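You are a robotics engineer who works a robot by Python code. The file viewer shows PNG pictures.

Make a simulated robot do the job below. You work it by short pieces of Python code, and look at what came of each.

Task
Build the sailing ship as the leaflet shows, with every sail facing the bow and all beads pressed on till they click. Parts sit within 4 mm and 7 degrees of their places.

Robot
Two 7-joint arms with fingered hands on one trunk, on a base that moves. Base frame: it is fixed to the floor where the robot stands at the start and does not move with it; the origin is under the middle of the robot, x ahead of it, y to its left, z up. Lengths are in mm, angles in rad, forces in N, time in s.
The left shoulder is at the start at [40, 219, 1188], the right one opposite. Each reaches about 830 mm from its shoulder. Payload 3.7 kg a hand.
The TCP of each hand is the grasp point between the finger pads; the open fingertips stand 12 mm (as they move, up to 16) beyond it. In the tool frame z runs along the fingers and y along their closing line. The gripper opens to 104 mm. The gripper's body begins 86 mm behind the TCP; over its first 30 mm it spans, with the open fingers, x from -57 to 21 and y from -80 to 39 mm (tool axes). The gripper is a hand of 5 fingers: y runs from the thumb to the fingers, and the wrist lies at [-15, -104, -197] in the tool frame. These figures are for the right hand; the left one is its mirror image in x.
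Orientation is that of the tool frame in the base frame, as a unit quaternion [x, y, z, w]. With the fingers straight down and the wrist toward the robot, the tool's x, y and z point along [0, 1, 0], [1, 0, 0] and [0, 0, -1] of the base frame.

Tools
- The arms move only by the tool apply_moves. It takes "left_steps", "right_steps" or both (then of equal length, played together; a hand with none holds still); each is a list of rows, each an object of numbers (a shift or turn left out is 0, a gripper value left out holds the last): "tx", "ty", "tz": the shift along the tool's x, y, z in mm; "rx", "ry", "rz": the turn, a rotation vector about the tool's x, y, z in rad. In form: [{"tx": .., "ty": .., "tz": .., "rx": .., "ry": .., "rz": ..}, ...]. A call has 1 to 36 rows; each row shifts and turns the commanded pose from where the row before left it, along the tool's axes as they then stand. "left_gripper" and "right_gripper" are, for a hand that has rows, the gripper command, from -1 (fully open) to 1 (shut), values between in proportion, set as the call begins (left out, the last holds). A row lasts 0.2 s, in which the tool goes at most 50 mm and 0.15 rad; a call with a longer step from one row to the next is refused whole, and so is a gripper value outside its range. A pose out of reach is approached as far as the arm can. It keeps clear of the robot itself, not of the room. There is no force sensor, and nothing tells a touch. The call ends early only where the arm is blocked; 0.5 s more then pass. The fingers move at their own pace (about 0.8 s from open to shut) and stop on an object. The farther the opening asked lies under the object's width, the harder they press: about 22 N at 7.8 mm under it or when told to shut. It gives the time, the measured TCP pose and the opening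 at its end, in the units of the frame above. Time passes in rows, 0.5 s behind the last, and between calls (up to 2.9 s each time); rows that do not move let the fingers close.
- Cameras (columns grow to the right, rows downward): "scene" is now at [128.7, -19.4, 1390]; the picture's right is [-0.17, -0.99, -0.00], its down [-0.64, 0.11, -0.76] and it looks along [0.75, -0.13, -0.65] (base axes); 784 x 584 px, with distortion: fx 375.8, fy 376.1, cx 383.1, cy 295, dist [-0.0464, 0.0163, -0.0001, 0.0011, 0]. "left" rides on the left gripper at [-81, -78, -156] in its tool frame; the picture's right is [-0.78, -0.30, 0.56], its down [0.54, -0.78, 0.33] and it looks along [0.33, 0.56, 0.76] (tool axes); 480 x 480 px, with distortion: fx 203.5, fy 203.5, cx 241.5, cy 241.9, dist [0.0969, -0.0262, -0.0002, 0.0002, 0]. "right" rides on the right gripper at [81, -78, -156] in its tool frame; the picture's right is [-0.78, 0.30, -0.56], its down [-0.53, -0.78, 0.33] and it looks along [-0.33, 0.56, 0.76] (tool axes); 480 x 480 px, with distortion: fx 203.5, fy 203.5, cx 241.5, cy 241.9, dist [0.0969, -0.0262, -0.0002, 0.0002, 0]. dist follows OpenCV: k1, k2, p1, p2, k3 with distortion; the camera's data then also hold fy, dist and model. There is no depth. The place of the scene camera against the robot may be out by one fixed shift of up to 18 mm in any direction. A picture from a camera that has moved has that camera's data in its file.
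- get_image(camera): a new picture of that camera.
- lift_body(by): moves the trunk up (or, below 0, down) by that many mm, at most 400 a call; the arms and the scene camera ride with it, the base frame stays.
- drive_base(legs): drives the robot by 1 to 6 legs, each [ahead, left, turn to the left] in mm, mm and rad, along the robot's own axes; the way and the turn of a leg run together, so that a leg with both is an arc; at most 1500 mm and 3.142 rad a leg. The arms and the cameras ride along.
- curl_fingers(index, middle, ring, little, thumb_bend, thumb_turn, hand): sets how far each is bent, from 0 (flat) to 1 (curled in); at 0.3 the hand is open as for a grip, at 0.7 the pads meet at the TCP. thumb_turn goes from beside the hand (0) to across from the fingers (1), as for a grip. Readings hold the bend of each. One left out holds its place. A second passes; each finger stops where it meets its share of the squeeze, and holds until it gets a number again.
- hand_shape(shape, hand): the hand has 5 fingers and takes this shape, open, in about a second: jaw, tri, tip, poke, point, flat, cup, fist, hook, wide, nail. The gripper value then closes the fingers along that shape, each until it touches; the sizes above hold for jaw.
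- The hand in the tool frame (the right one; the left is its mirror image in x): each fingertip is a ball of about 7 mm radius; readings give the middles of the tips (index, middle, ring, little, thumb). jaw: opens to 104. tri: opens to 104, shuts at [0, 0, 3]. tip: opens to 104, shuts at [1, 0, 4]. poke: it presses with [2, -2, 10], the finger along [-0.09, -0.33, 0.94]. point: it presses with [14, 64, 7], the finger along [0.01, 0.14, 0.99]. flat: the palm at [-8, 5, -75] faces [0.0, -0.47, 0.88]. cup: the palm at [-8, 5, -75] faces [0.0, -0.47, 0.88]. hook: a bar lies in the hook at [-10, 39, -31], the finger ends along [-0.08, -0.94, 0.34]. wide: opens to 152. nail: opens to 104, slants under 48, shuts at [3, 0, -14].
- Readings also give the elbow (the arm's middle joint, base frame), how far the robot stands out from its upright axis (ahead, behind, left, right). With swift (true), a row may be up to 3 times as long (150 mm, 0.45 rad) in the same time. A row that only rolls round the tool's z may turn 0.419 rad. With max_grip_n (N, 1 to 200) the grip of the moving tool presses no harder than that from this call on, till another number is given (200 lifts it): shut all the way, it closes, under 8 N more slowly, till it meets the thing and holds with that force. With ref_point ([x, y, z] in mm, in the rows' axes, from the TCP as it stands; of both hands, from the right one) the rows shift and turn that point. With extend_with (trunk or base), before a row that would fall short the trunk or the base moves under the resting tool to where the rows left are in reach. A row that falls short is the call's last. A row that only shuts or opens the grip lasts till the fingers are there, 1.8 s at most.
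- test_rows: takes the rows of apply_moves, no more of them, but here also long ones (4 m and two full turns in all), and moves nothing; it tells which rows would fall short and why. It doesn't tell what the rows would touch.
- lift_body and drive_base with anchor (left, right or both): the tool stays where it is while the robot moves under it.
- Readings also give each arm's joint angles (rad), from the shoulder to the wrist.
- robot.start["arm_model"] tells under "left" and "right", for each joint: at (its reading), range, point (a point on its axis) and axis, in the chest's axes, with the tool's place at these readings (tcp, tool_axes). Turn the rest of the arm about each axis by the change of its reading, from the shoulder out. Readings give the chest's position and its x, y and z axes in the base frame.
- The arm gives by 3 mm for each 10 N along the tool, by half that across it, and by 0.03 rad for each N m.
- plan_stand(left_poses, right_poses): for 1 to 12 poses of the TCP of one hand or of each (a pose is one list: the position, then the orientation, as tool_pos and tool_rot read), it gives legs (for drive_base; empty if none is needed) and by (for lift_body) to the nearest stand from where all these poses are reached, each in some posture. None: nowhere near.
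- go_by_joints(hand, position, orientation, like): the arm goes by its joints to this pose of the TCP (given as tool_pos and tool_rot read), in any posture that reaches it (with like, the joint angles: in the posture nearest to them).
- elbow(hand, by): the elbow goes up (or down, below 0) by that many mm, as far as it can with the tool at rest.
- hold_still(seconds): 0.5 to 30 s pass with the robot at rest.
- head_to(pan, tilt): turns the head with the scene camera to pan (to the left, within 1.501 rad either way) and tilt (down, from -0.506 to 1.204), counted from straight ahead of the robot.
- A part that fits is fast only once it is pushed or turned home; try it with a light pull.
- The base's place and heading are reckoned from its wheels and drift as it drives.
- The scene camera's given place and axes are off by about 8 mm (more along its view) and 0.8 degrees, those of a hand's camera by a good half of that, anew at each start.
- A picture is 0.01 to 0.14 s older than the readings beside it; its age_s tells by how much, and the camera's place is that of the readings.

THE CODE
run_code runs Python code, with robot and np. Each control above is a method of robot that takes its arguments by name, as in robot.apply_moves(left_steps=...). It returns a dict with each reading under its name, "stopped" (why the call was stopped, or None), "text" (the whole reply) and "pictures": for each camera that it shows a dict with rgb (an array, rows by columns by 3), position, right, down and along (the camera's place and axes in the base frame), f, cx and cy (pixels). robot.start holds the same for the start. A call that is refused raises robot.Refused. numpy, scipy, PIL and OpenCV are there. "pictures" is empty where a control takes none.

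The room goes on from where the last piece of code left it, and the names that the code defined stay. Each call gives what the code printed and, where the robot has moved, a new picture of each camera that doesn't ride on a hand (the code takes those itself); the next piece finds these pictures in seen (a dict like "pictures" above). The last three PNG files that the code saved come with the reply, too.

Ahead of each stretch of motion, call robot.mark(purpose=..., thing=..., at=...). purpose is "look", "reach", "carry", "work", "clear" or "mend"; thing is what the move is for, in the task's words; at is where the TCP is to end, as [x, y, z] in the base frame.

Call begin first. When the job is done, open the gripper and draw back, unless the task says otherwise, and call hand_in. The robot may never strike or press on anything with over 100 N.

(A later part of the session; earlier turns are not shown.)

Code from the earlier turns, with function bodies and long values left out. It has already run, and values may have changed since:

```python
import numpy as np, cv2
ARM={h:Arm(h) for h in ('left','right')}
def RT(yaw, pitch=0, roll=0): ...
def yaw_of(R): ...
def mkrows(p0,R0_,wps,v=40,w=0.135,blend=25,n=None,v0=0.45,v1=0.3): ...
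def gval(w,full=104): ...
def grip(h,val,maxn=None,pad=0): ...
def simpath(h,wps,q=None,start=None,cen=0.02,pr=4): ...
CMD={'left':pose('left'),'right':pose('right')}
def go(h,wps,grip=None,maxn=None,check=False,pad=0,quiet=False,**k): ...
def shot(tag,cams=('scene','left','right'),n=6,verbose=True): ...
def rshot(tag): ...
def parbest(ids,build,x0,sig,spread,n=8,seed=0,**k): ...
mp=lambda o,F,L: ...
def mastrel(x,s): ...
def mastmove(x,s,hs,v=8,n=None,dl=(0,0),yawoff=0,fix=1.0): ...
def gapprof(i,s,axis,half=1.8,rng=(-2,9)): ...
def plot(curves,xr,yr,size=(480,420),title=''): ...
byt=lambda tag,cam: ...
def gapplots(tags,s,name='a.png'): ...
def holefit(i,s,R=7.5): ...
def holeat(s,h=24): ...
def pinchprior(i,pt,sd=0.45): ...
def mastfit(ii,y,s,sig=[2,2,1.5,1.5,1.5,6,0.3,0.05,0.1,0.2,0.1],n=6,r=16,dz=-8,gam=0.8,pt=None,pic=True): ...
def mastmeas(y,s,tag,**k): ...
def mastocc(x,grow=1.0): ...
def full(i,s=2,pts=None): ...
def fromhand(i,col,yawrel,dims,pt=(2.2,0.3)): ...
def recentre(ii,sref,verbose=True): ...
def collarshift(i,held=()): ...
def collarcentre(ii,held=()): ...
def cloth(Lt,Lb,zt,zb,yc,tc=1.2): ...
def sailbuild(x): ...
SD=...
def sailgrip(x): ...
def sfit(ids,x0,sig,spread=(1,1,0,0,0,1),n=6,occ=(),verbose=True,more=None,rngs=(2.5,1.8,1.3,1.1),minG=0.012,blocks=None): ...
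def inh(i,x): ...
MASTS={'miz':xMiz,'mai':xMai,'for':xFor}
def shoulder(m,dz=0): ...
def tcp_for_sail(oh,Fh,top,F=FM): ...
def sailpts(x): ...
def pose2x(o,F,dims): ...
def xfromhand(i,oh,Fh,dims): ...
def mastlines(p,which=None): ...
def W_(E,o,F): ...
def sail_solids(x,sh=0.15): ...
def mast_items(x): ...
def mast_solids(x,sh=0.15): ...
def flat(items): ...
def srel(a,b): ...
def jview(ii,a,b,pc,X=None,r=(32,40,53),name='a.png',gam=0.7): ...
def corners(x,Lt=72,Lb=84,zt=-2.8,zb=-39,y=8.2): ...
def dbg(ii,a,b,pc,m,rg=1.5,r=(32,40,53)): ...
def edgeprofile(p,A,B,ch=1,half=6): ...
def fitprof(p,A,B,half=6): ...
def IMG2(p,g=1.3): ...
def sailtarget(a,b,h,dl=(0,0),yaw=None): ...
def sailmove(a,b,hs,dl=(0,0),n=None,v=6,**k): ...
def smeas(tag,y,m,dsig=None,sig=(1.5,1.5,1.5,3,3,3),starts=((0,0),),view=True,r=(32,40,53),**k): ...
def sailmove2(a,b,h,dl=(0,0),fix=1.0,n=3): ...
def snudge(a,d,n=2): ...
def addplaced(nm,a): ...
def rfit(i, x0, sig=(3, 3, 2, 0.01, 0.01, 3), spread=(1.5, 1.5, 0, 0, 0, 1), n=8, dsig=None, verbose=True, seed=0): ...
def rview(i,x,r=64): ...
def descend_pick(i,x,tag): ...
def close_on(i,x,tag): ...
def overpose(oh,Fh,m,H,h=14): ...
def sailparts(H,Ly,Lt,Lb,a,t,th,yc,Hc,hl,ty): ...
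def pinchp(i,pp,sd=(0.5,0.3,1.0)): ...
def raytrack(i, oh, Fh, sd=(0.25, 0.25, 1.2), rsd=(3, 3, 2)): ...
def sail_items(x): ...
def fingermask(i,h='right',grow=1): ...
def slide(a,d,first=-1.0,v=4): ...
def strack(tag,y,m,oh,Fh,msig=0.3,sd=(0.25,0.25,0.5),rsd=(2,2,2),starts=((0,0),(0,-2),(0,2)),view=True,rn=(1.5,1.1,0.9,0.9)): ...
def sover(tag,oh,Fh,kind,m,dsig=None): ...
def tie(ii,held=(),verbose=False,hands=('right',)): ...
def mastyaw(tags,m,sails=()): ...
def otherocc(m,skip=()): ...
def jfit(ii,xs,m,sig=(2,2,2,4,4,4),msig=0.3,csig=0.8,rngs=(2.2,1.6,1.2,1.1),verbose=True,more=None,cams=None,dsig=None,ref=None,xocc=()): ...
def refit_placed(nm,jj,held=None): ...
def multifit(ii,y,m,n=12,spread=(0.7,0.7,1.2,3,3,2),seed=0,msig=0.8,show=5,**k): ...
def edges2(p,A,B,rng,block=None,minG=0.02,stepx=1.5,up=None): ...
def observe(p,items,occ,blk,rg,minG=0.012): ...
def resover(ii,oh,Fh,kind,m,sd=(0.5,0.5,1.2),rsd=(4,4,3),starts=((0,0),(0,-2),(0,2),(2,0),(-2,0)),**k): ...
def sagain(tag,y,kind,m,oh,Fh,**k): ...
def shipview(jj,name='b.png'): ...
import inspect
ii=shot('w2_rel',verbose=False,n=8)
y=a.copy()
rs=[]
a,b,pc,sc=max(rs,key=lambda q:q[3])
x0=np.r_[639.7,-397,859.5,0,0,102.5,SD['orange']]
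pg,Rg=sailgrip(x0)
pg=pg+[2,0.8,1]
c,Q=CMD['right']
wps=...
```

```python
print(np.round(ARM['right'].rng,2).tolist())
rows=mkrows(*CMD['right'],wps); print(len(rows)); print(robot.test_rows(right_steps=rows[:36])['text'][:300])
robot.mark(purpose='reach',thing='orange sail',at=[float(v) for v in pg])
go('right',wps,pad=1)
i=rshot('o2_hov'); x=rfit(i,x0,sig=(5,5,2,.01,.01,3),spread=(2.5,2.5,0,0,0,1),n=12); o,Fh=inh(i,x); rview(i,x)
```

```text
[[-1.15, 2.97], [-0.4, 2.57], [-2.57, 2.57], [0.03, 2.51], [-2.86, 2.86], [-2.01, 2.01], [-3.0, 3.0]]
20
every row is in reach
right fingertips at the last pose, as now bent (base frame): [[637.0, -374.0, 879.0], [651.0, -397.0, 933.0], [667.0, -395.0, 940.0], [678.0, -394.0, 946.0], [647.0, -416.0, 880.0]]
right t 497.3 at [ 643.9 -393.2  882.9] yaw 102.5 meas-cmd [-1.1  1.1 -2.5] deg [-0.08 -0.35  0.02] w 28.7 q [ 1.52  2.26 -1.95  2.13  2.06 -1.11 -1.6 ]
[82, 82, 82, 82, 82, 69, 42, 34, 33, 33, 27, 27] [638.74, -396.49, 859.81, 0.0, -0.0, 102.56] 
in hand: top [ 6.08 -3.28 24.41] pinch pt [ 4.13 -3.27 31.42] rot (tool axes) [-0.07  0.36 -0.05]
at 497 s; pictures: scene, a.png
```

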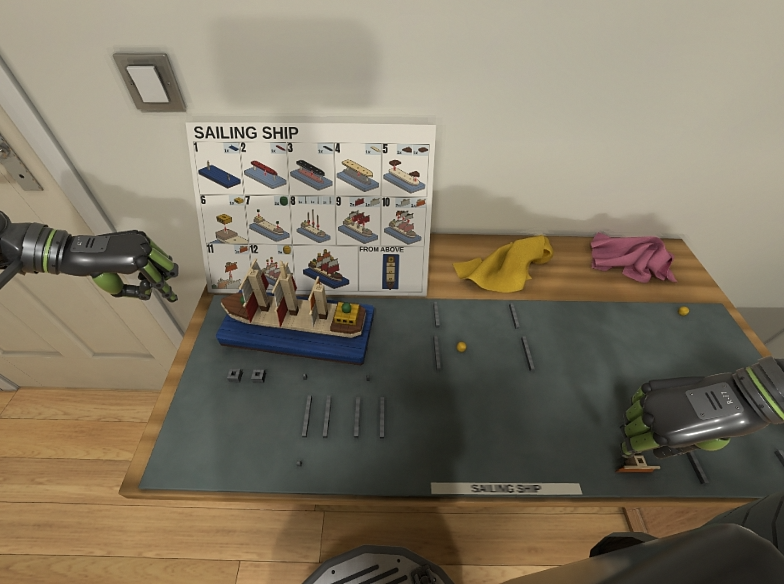

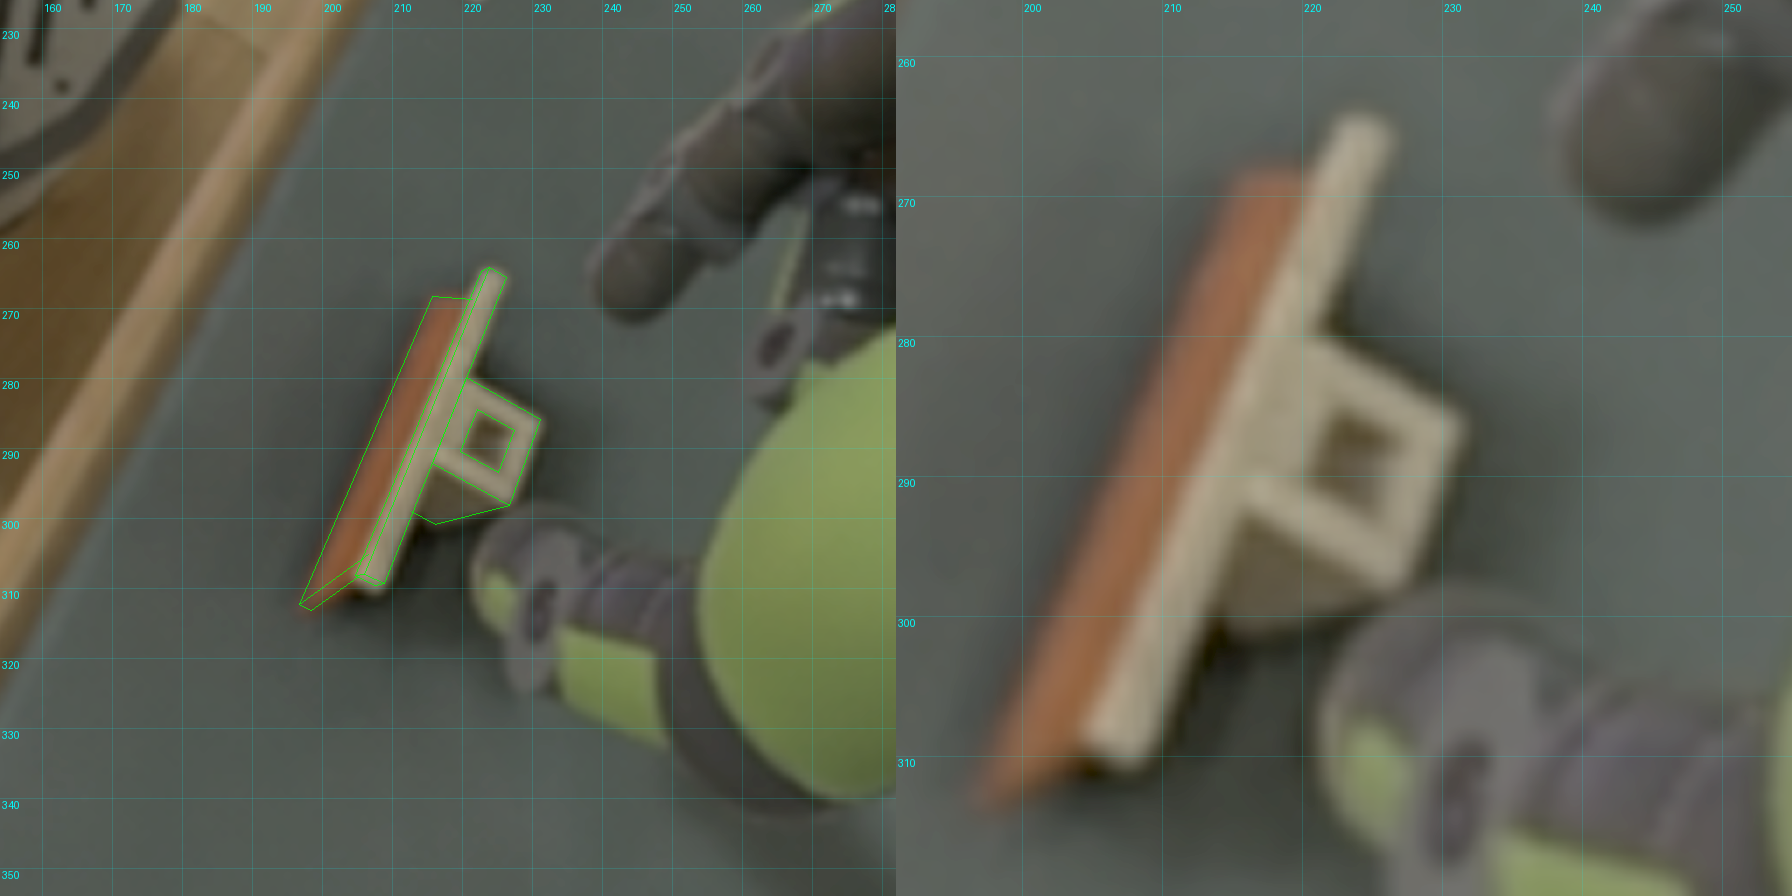

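```python
i,x,e=descend_pick(i,x,'o2_dn'); print('err',np.round(e,2)); rview(i,x)
```

```text
in hand: top [ 6.08 -3.28 24.41] pinch pt [ 4.13 -3.27 31.42] rot (tool axes) [-0.07  0.36 -0.05]
right t 498.1 at [ 641.1 -395.1  855.5] yaw 102.5 meas-cmd [-1.9  1.9 -2.4] deg [ 0.15 -0.33  0.02] w 28.7 q [ 1.54  2.22 -2.06  2.09  2.04 -1.04 -1.65]
[88, 88, 88, 88, 88, 42] [638.37, -396.58, 858.66, 0.07, -0.11, 102.48] 
in hand: top [ 3.07 -1.92 -3.39] pinch pt [ 1.08 -1.92  3.61] rot (tool axes) [-0.06  0.07  0.2 ]
err [-0.52 -0.82 -0.29]
at 498 s; pictures: scene, a.png
```

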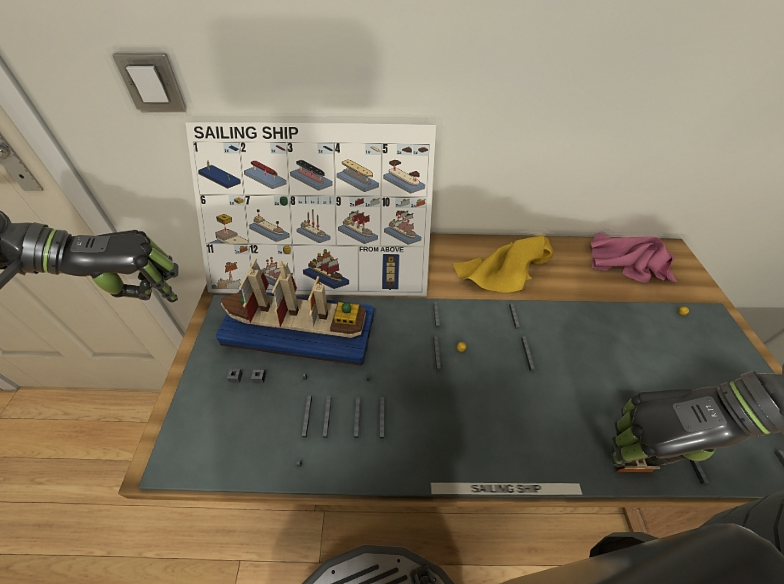

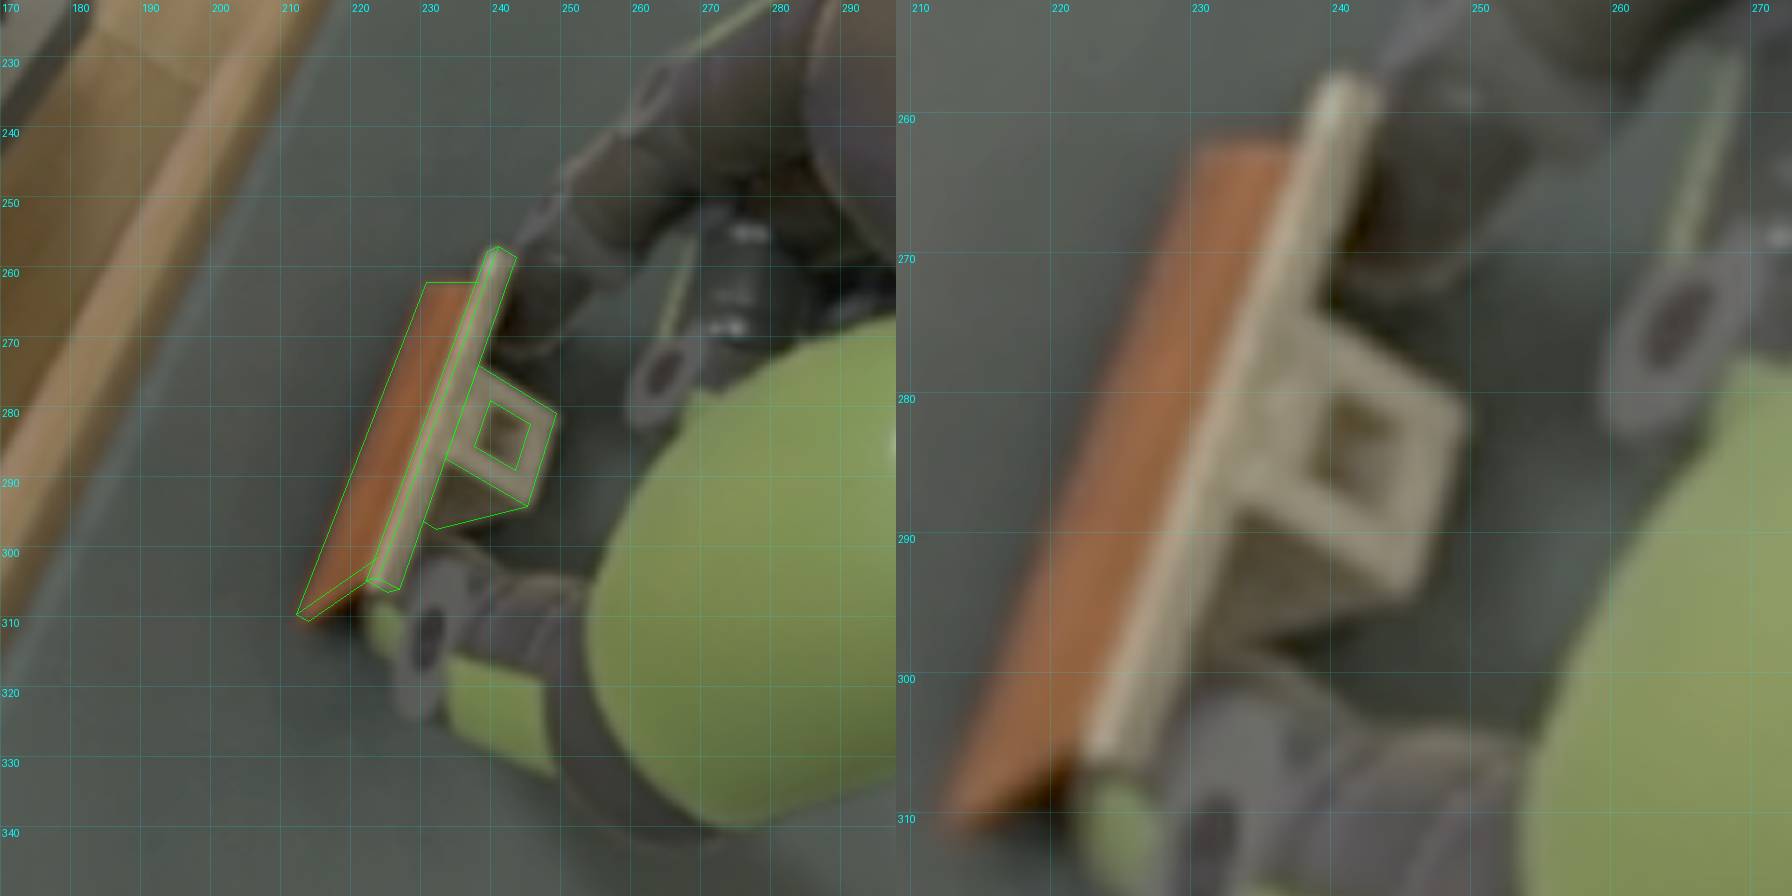

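```python
i,x,oh,Fh=close_on(i,x,'o2_cl')
```

```text
right [ 641.  -395.3  856. ] yaw 102.5 z-axis [ 0.006  0.001 -1.   ] w 9.4 q [ 1.54  2.22 -2.06  2.09  2.04 -1.04 -1.65] elbow [436.3, -600.8, 1186.1]
t 499.8 stopped None chest [293.0, -122.3, 1190.0]
[[0.5, 9.6, 4.3], [-9.6, -3.4, -54.1], [-24.9, -6.9, -62.3], [-35.8, -9.1, -68.1], [0.2, -14.2, 3.4]]
[84, 84, 84, 84, 64, 35] [637.85, -395.57, 858.95, -0.36, -0.83, 104.59] 
in hand: top [ 3.33 -0.64 -3.24] pinch pt [ 1.27 -0.63  3.74] rot (tool axes) [ 0.5  -0.48 -1.95]
at 500 s; pictures: scene, a.png
```

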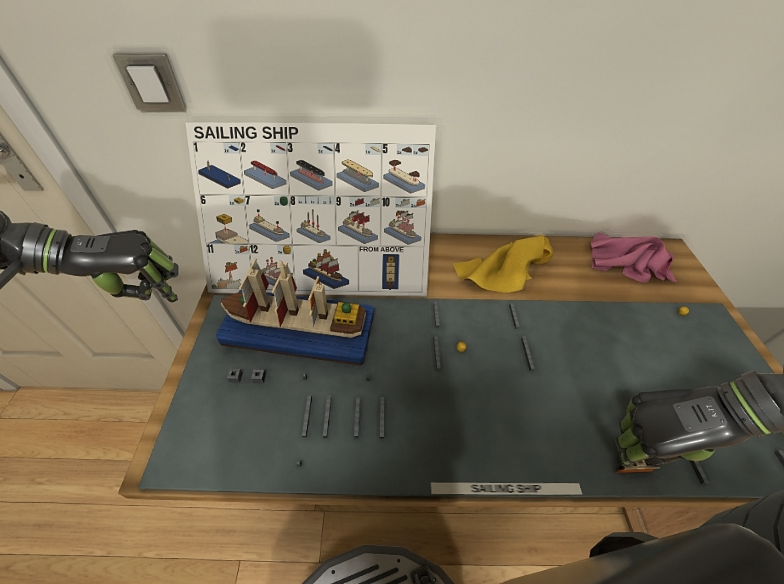

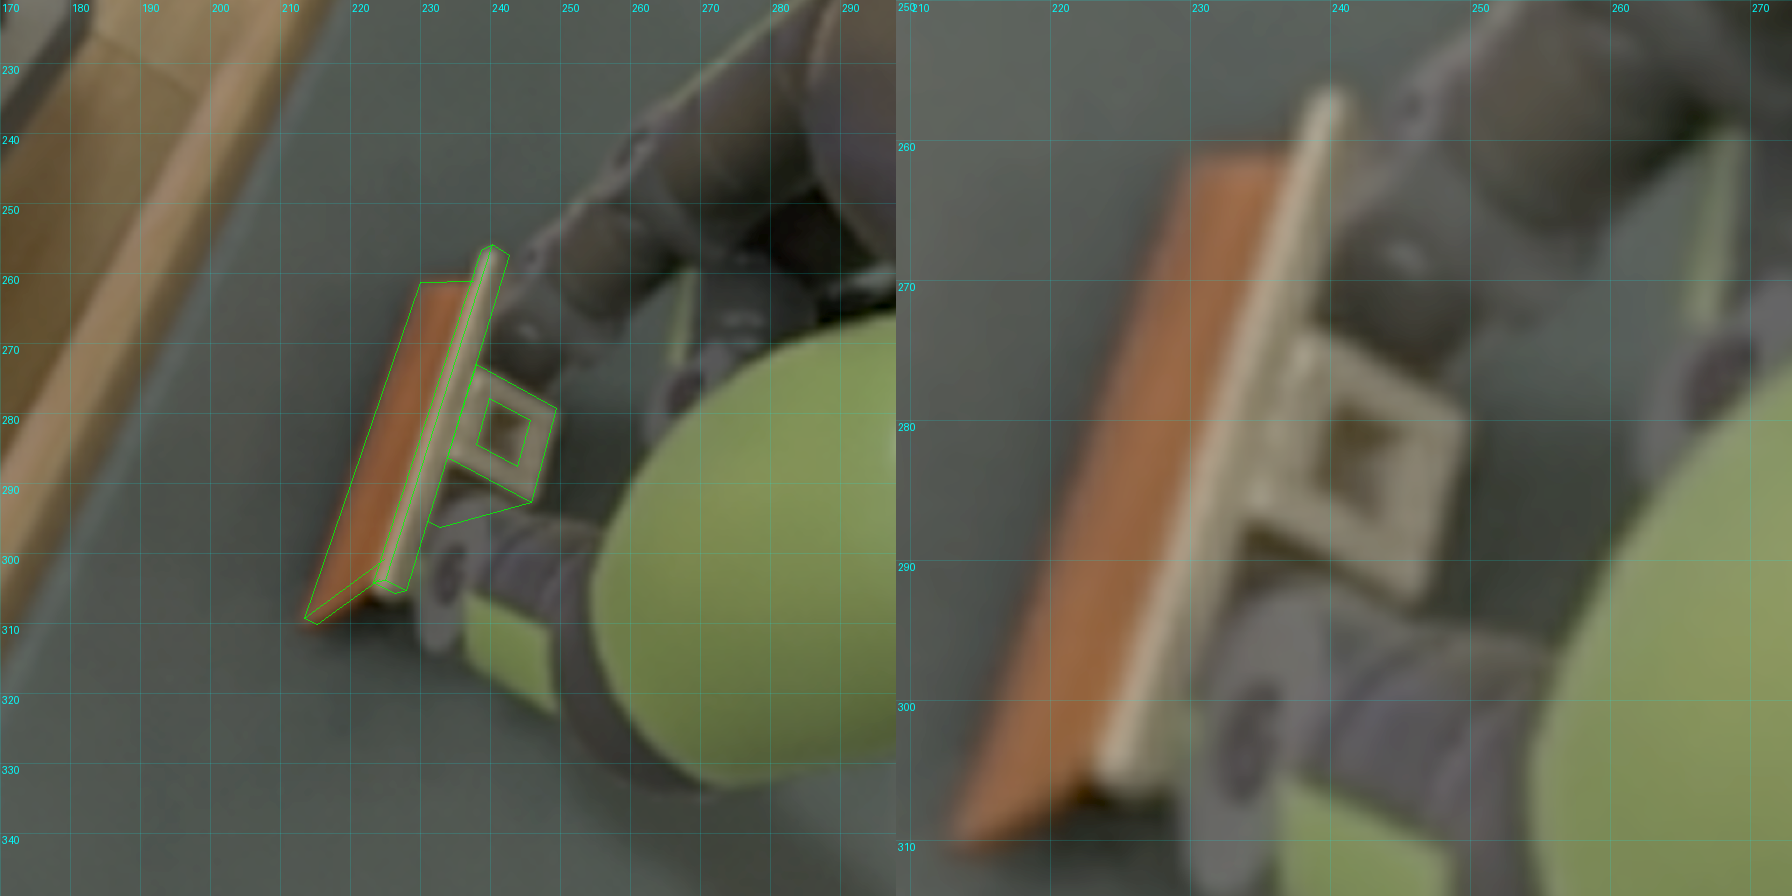

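```python
pt,Rt=overpose(oh,Fh,'mai',SD['orange'][0],h=15); print(pt,yaw_of(Rt))
c,Q=CMD['right']
wps=[(c+[0,0,45],Q),((700,-320,960),RT(84)),((770,-200,1015),RT(52)),((772,0,1058),RT(14)),(pt+[1,-8,16],Rt),(pt,Rt)]
simpath('right',wps,pr=6)
robot.mark(purpose='carry',thing='orange sail',at=[float(v) for v in pt])
go('right',wps,check=True,pad=1)
ii=shot('o2_over',verbose=False,n=8)
y=xfromhand(ii['right'],oh,Fh,SD['orange'])
tie(ii,[sailpts(y)])
a,b,pc=resover(ii,oh,Fh,'orange','mai')
```

```text
[ 755.87383784  132.39588294 1030.73617755] 2.845406112007739
[ 641. -395.  856.] 103 [ 1.53  2.21 -2.06  2.08  2.05 -1.04 -1.65] err 0.0 elbow [ 440. -603. 1187.]
[ 666. -366.  926.] 95 [ 1.47  2.21 -1.78  2.19  2.11 -1.07 -1.36] err 0.0 elbow [ 442. -602. 1205.]
[ 710. -303.  967.] 80 [ 1.41  2.08 -1.58  2.28  1.98 -0.91 -0.79] err 0.0 elbow [ 487. -599. 1212.]
[ 747. -239.  997.] 62 [ 1.35  1.87 -1.38  2.34  1.63 -0.87 -0.04] err 0.0 elbow [ 551. -583. 1211.]
[ 770. -165. 1023.] 45 [ 1.38  1.54 -1.26  2.37  1.26 -1.14  0.69] err 0.0 elbow [ 640. -534. 1191.]
[ 771.  -76. 1042.] 29 [ 1.47  1.09 -1.27  2.3   1.07 -1.56  1.23] err 0.0 elbow [ 728. -424. 1180.]
[ 770.   12. 1056.] 13 [ 1.6   0.69 -1.39  2.05  1.03 -1.79  1.59] err 0.0 elbow [ 760. -302. 1201.]
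[ 760.  101. 1048.] 5 [ 1.68  0.37 -1.53  1.75  1.05 -1.79  1.78] err 0.0 elbow [ 747. -202. 1226.]
[ 756.  132. 1031.] 3 [ 1.69  0.27 -1.6   1.63  1.05 -1.75  1.83] err 0.0 elbow [ 737. -170. 1227.]
right t 504.6 at [ 751.1  132.5 1028.6] yaw 3.1 meas-cmd [-4.8  0.1 -2.1] deg [ 0.08 -0.41  0.23] w 9.4 q [ 1.69  0.26 -1.6   1.66  1.05 -1.77  1.86]
n [220, 202, 355] med [0.19, 0.24, 0.2] score 384 mast d [ 0.03 -0.08  0.1 ] cam d [ 0.43 -0.43 -0.4  -0.83  0.17 -0.02] sd [0.25 0.18 0.18 0.46 0.4  0.32]
384 sleeve bottom - mast axis: s 2.03 w -0.12  above shoulder 14.79 | lean s 0.95 w -0.65 deg | yaw 0.3 (mast -0.4)
385 sleeve bottom - mast axis: s 2.04 w -0.14  above shoulder 14.81 | lean s 0.97 w -0.59 deg | yaw 0.3 (mast -0.4)
384 sleeve bottom - mast axis: s 2.03 w -0.11  above shoulder 14.79 | lean s 0.95 w -0.68 deg | yaw 0.3 (mast -0.4)
384 sleeve bottom - mast axis: s 2.05 w -0.14  above shoulder 14.79 | lean s 0.91 w -0.63 deg | yaw 0.3 (mast -0.4)
384 sleeve bottom - mast axis: s 2.03 w -0.11  above shoulder 14.80 | lean s 0.99 w -0.65 deg | yaw 0.3 (mast -0.4)
in hand: top [ 3.99 -1.33 -4.78] pinch pt [ 1.78 -1.45  2.15] rot (tool axes) [ 1.56 -1.73 -1.73]
at 505 s; pictures: scene, a.png
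```

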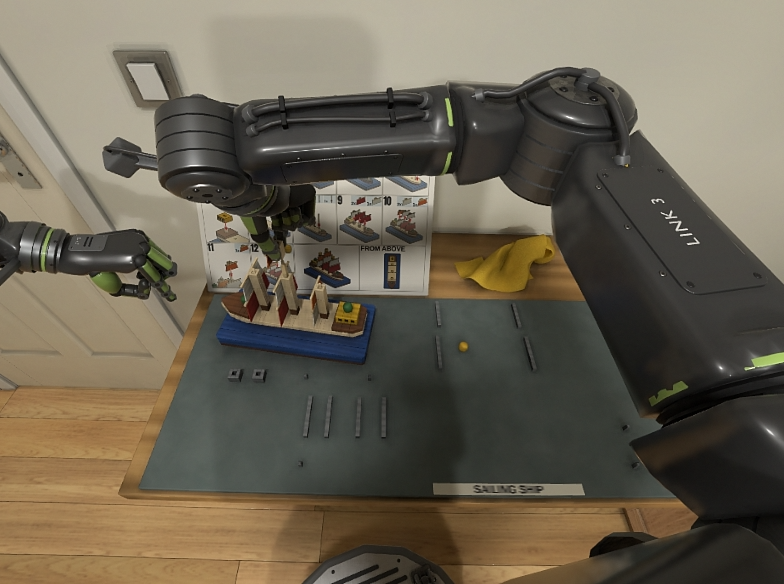

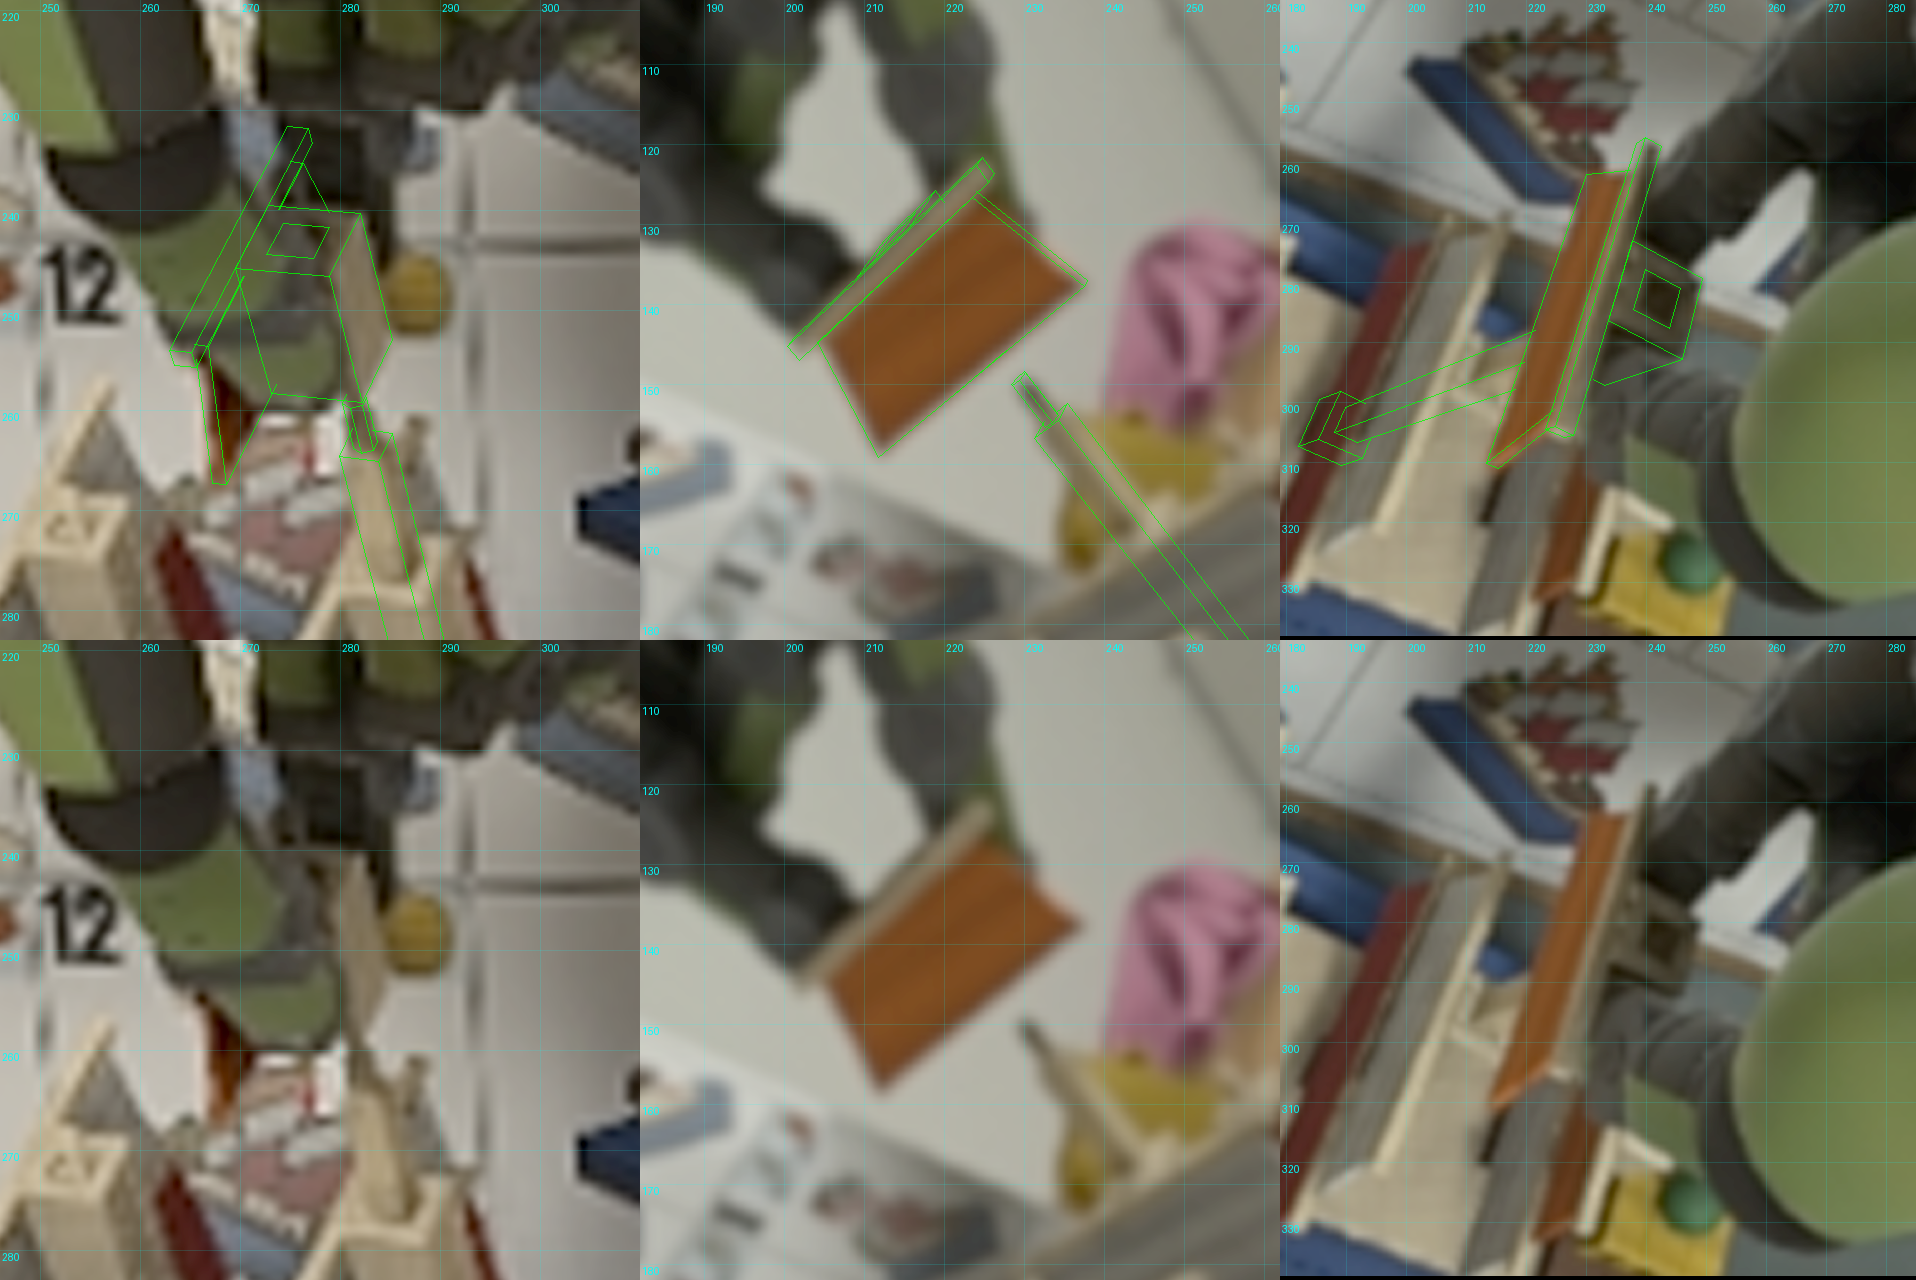

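```python
MASTS['mai']=b.copy(); oh,Fh=inh(ii['right'],a)
y=slide(a,[-1.9,0.1,-12.3])
a,b,pc,ii=sagain('o2_pin',y,'orange','mai',oh,Fh)
```

```text
in hand: top [ 3.99 -1.33 -4.78] pinch pt [ 1.78 -1.45  2.15] rot (tool axes) [ 1.56 -1.73 -1.73]
right t 505.9 at [ 752.4  130.6 1017.3] yaw 3.1 meas-cmd [-3.5  0.1 -1.1] deg [ 0.08 -0.41  0.23] w 9.4 q [ 1.67  0.28 -1.61  1.68  1.03 -1.76  1.87]
[0.5, 9.6, 4.3] [0.5, -13.0, 3.7]
n [204, 204, 344] med [0.18, 0.25, 0.22] score 373 mast d [ 0.02 -0.01  0.02] cam d [ 0.5  -0.57 -0.45 -1.11  0.05  0.06] sd [0.24 0.18 0.19 0.45 0.42 0.34]
373 sleeve bottom - mast axis: s -1.35 w -0.57  above shoulder 3.97 | lean s 1.30 w -0.67 deg | yaw 0.4 (mast -0.4)
372 sleeve bottom - mast axis: s -1.32 w -0.57  above shoulder 3.97 | lean s 1.32 w -0.63 deg | yaw 0.4 (mast -0.4)
373 sleeve bottom - mast axis: s -1.38 w -0.56  above shoulder 3.97 | lean s 1.28 w -0.70 deg | yaw 0.4 (mast -0.4)
in hand: top [ 4.08 -1.42 -4.75] pinch pt [ 1.83 -1.56  2.18] rot (tool axes) [ 1.68 -2.08 -1.7 ]
at 506 s; pictures: scene, a.png
```

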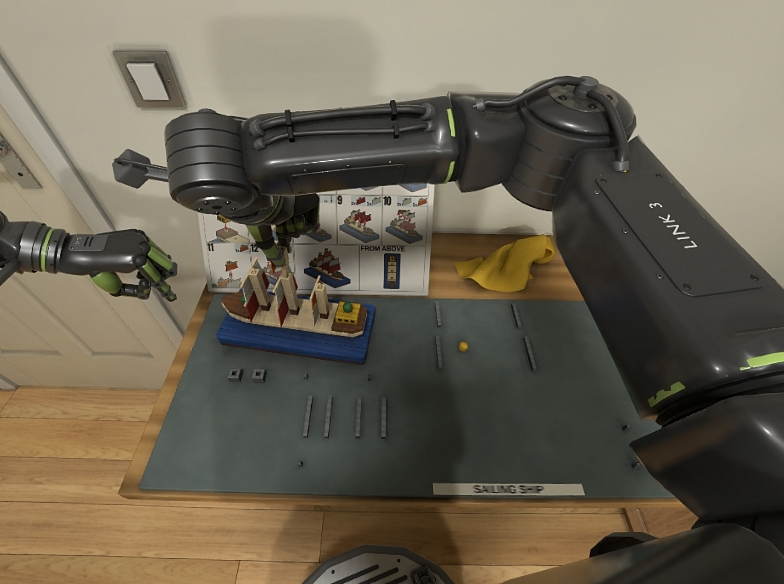

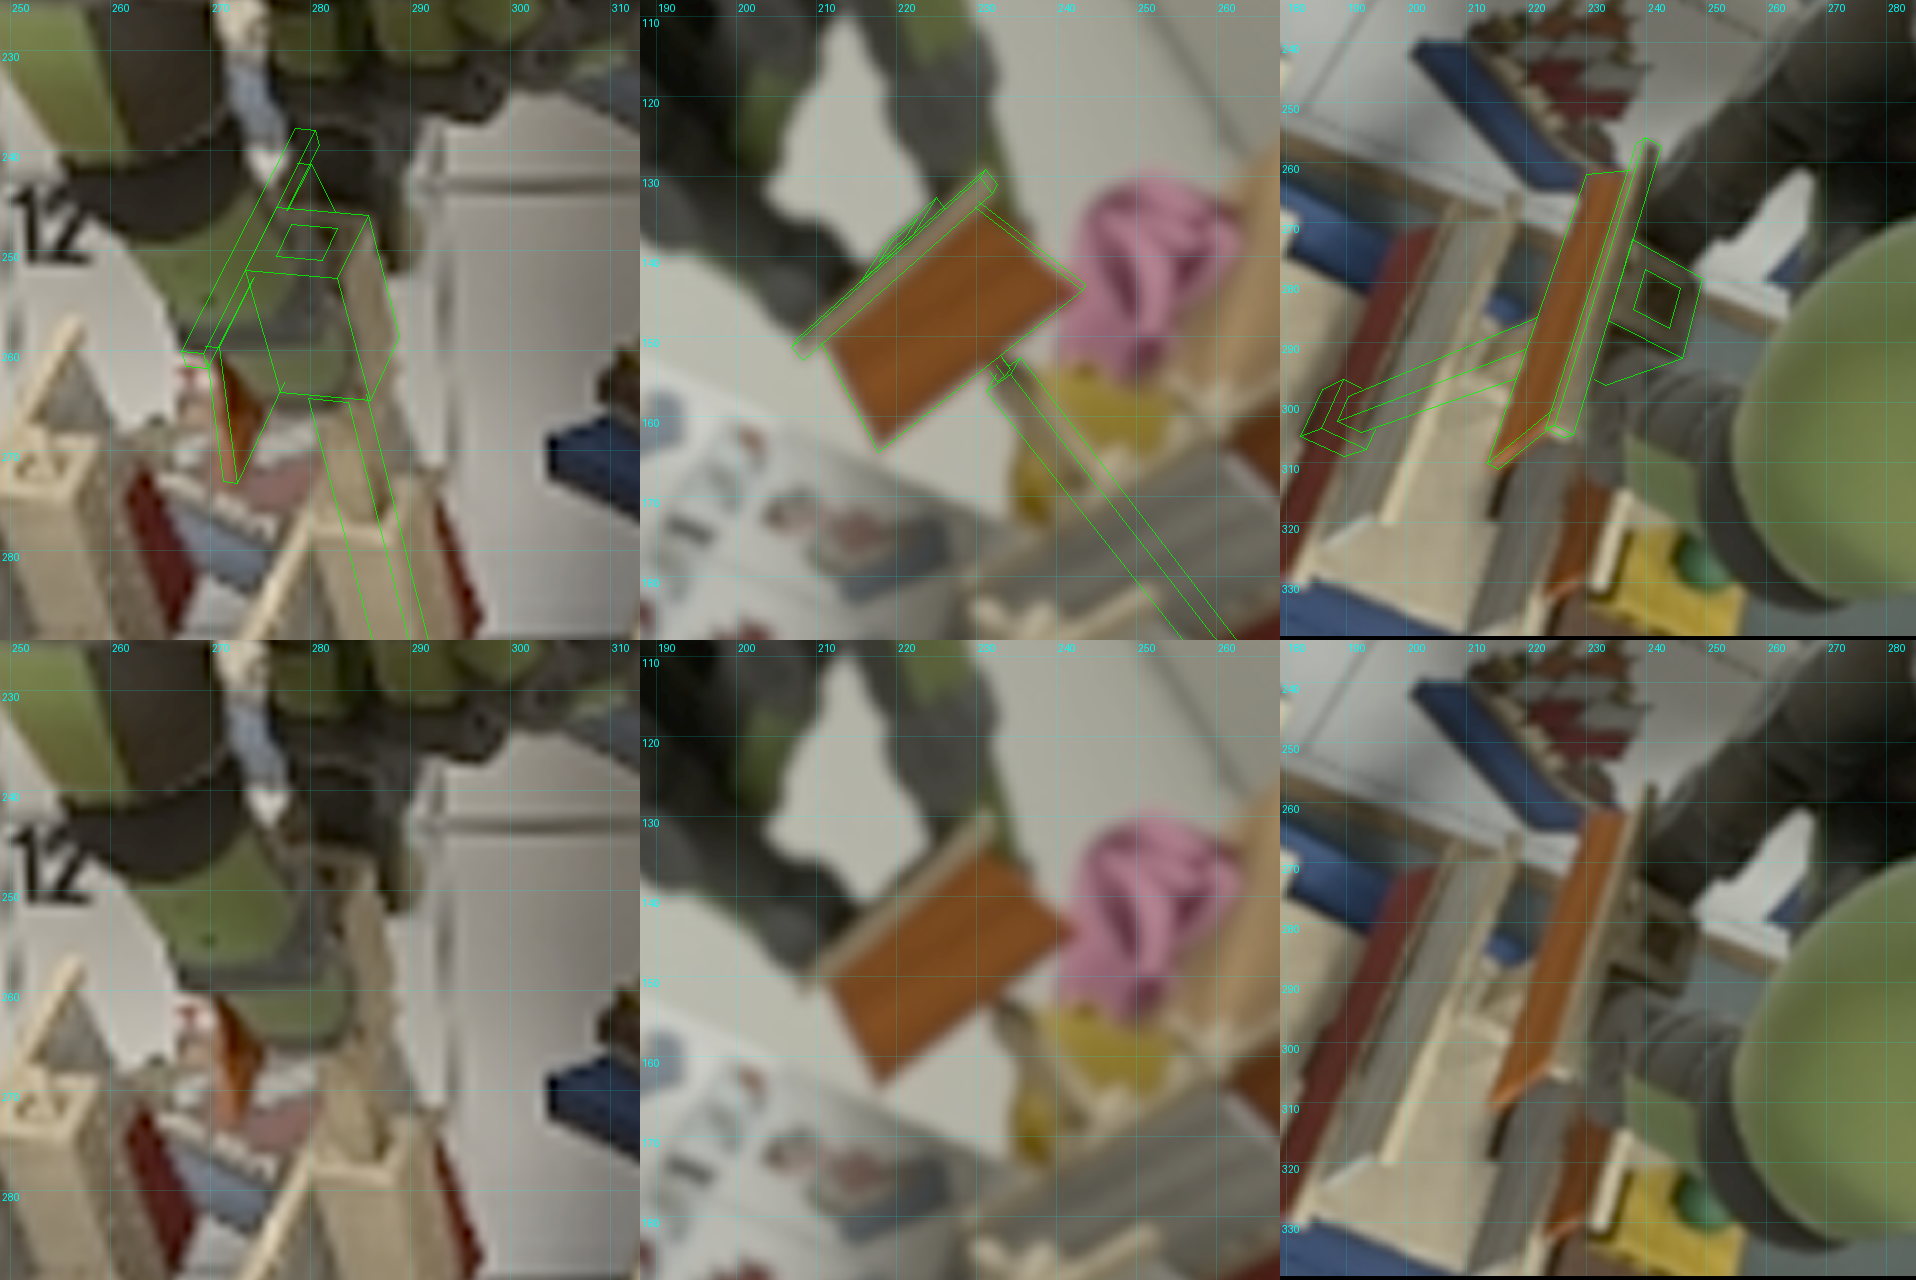

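```python
oh,Fh=inh(ii['right'],a)
y=snudge(a,[0.9,0.4,-2.2])
a,b,pc,ii=sagain('o2_pin2',y,'orange','mai',oh,Fh)
```

```text
in hand: top [ 4.08 -1.42 -4.75] pinch pt [ 1.83 -1.56  2.18] rot (tool axes) [ 1.68 -2.08 -1.7 ]
right t 506.6 at [ 751.2  132.3 1015.1] yaw 3.1 meas-cmd [-4.3  0.9 -1.1] deg [ 0.08 -0.41  0.23] w 9.4 q [ 1.67  0.27 -1.61  1.68  1.03 -1.76  1.87]
[0.5, 9.6, 4.3] [0.5, -13.0, 3.7]
n [212, 207, 343] med [0.19, 0.25, 0.22] score 370 mast d [ 0.01 -0.06  0.01] cam d [ 0.49 -0.61 -0.37 -1.11  0.04 -0.03] sd [0.24 0.18 0.19 0.46 0.43 0.34]
370 sleeve bottom - mast axis: s -0.13 w -0.00  above shoulder 2.26 | lean s 1.23 w -0.64 deg | yaw 0.3 (mast -0.4)
370 sleeve bottom - mast axis: s -0.12 w -0.01  above shoulder 2.24 | lean s 1.23 w -0.60 deg | yaw 0.4 (mast -0.4)
371 sleeve bottom - mast axis: s -0.13 w -0.00  above shoulder 2.24 | lean s 1.21 w -0.69 deg | yaw 0.3 (mast -0.4)
in hand: top [ 4.02 -1.35 -4.5 ] pinch pt [ 1.77 -1.5   2.42] rot (tool axes) [ 1.68 -1.99 -1.71]
at 507 s; pictures: scene, a.png
```

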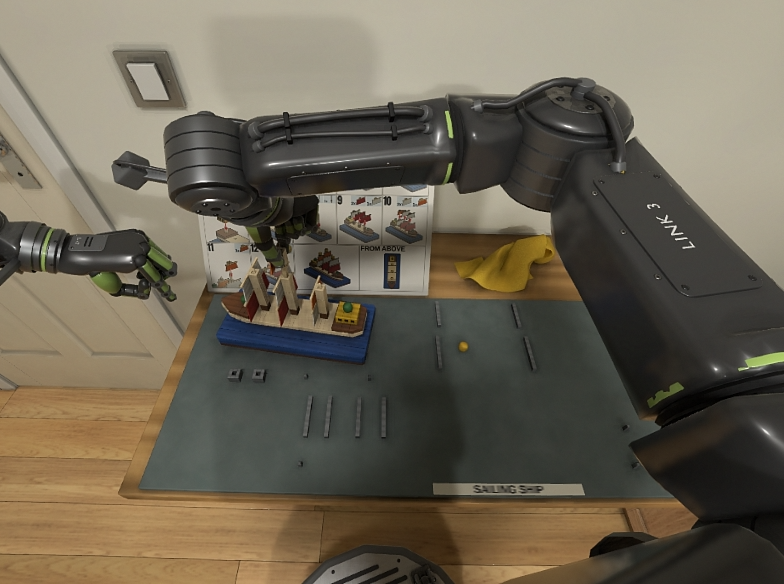

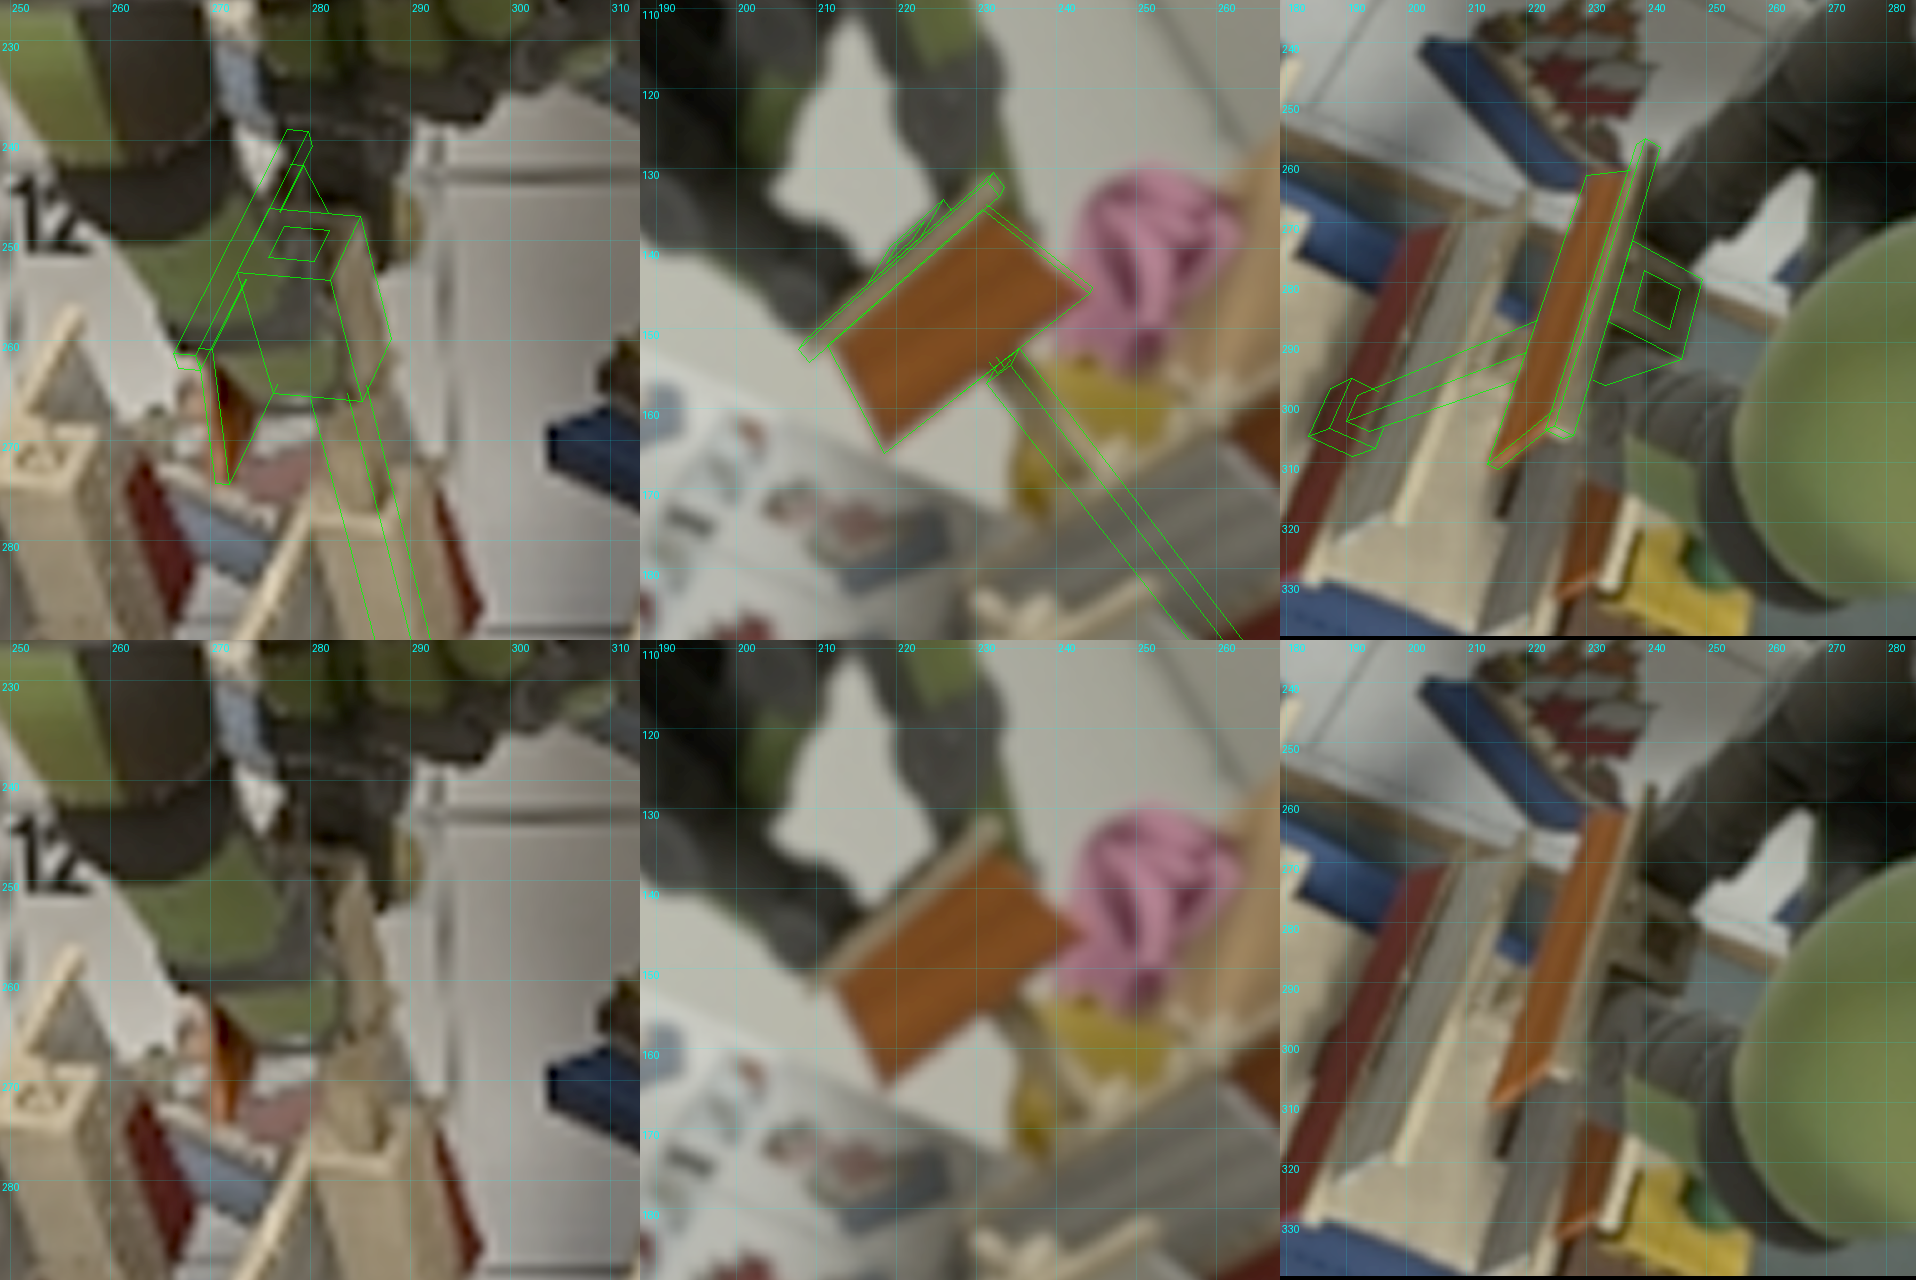

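```python
oh,Fh=inh(ii['right'],a)
y=slide(a,[0,0,-6.2],first=-0.3,v=1.5)
a,b,pc,ii=sagain('o2_in',y,'orange','mai',oh,Fh,sd=(1,1,1.5),rsd=(4,4,4),msig=0.8)
```

```text
in hand: top [ 4.02 -1.35 -4.5 ] pinch pt [ 1.77 -1.5   2.42] rot (tool axes) [ 1.68 -1.99 -1.71]
right t 508.1 at [ 751.9  131.  1008.2] yaw 3.1 meas-cmd [-3.6 -0.4 -1.8] deg [ 0.08 -0.41  0.23] w 9.4 q [ 1.66  0.28 -1.62  1.68  1.02 -1.75  1.88]
[0.5, 9.6, 4.3] [0.5, -13.0, 3.7]
n [207, 196, 347] med [0.2, 0.2, 0.22] score 360 mast d [0.17 0.04 0.  ] cam d [ 0.41 -0.47 -0.39 -1.05 -0.3   0.1 ] sd [0.29 0.19 0.21 0.49 0.45 0.33]
360 sleeve bottom - mast axis: s -0.91 w 0.25  above shoulder -4.26 | lean s 1.44 w -0.48 deg | yaw 0.5 (mast -0.4)
360 sleeve bottom - mast axis: s -0.91 w 0.24  above shoulder -4.26 | lean s 1.43 w -0.42 deg | yaw 0.5 (mast -0.4)
360 sleeve bottom - mast axis: s -0.89 w 0.30  above shoulder -4.25 | lean s 1.41 w -0.52 deg | yaw 0.4 (mast -0.4)
in hand: top [ 4.13 -1.44 -3.98] pinch pt [ 1.88 -1.55  2.94] rot (tool axes) [ 1.52 -1.99 -1.8 ]
at 508 s; pictures: scene, a.png
```

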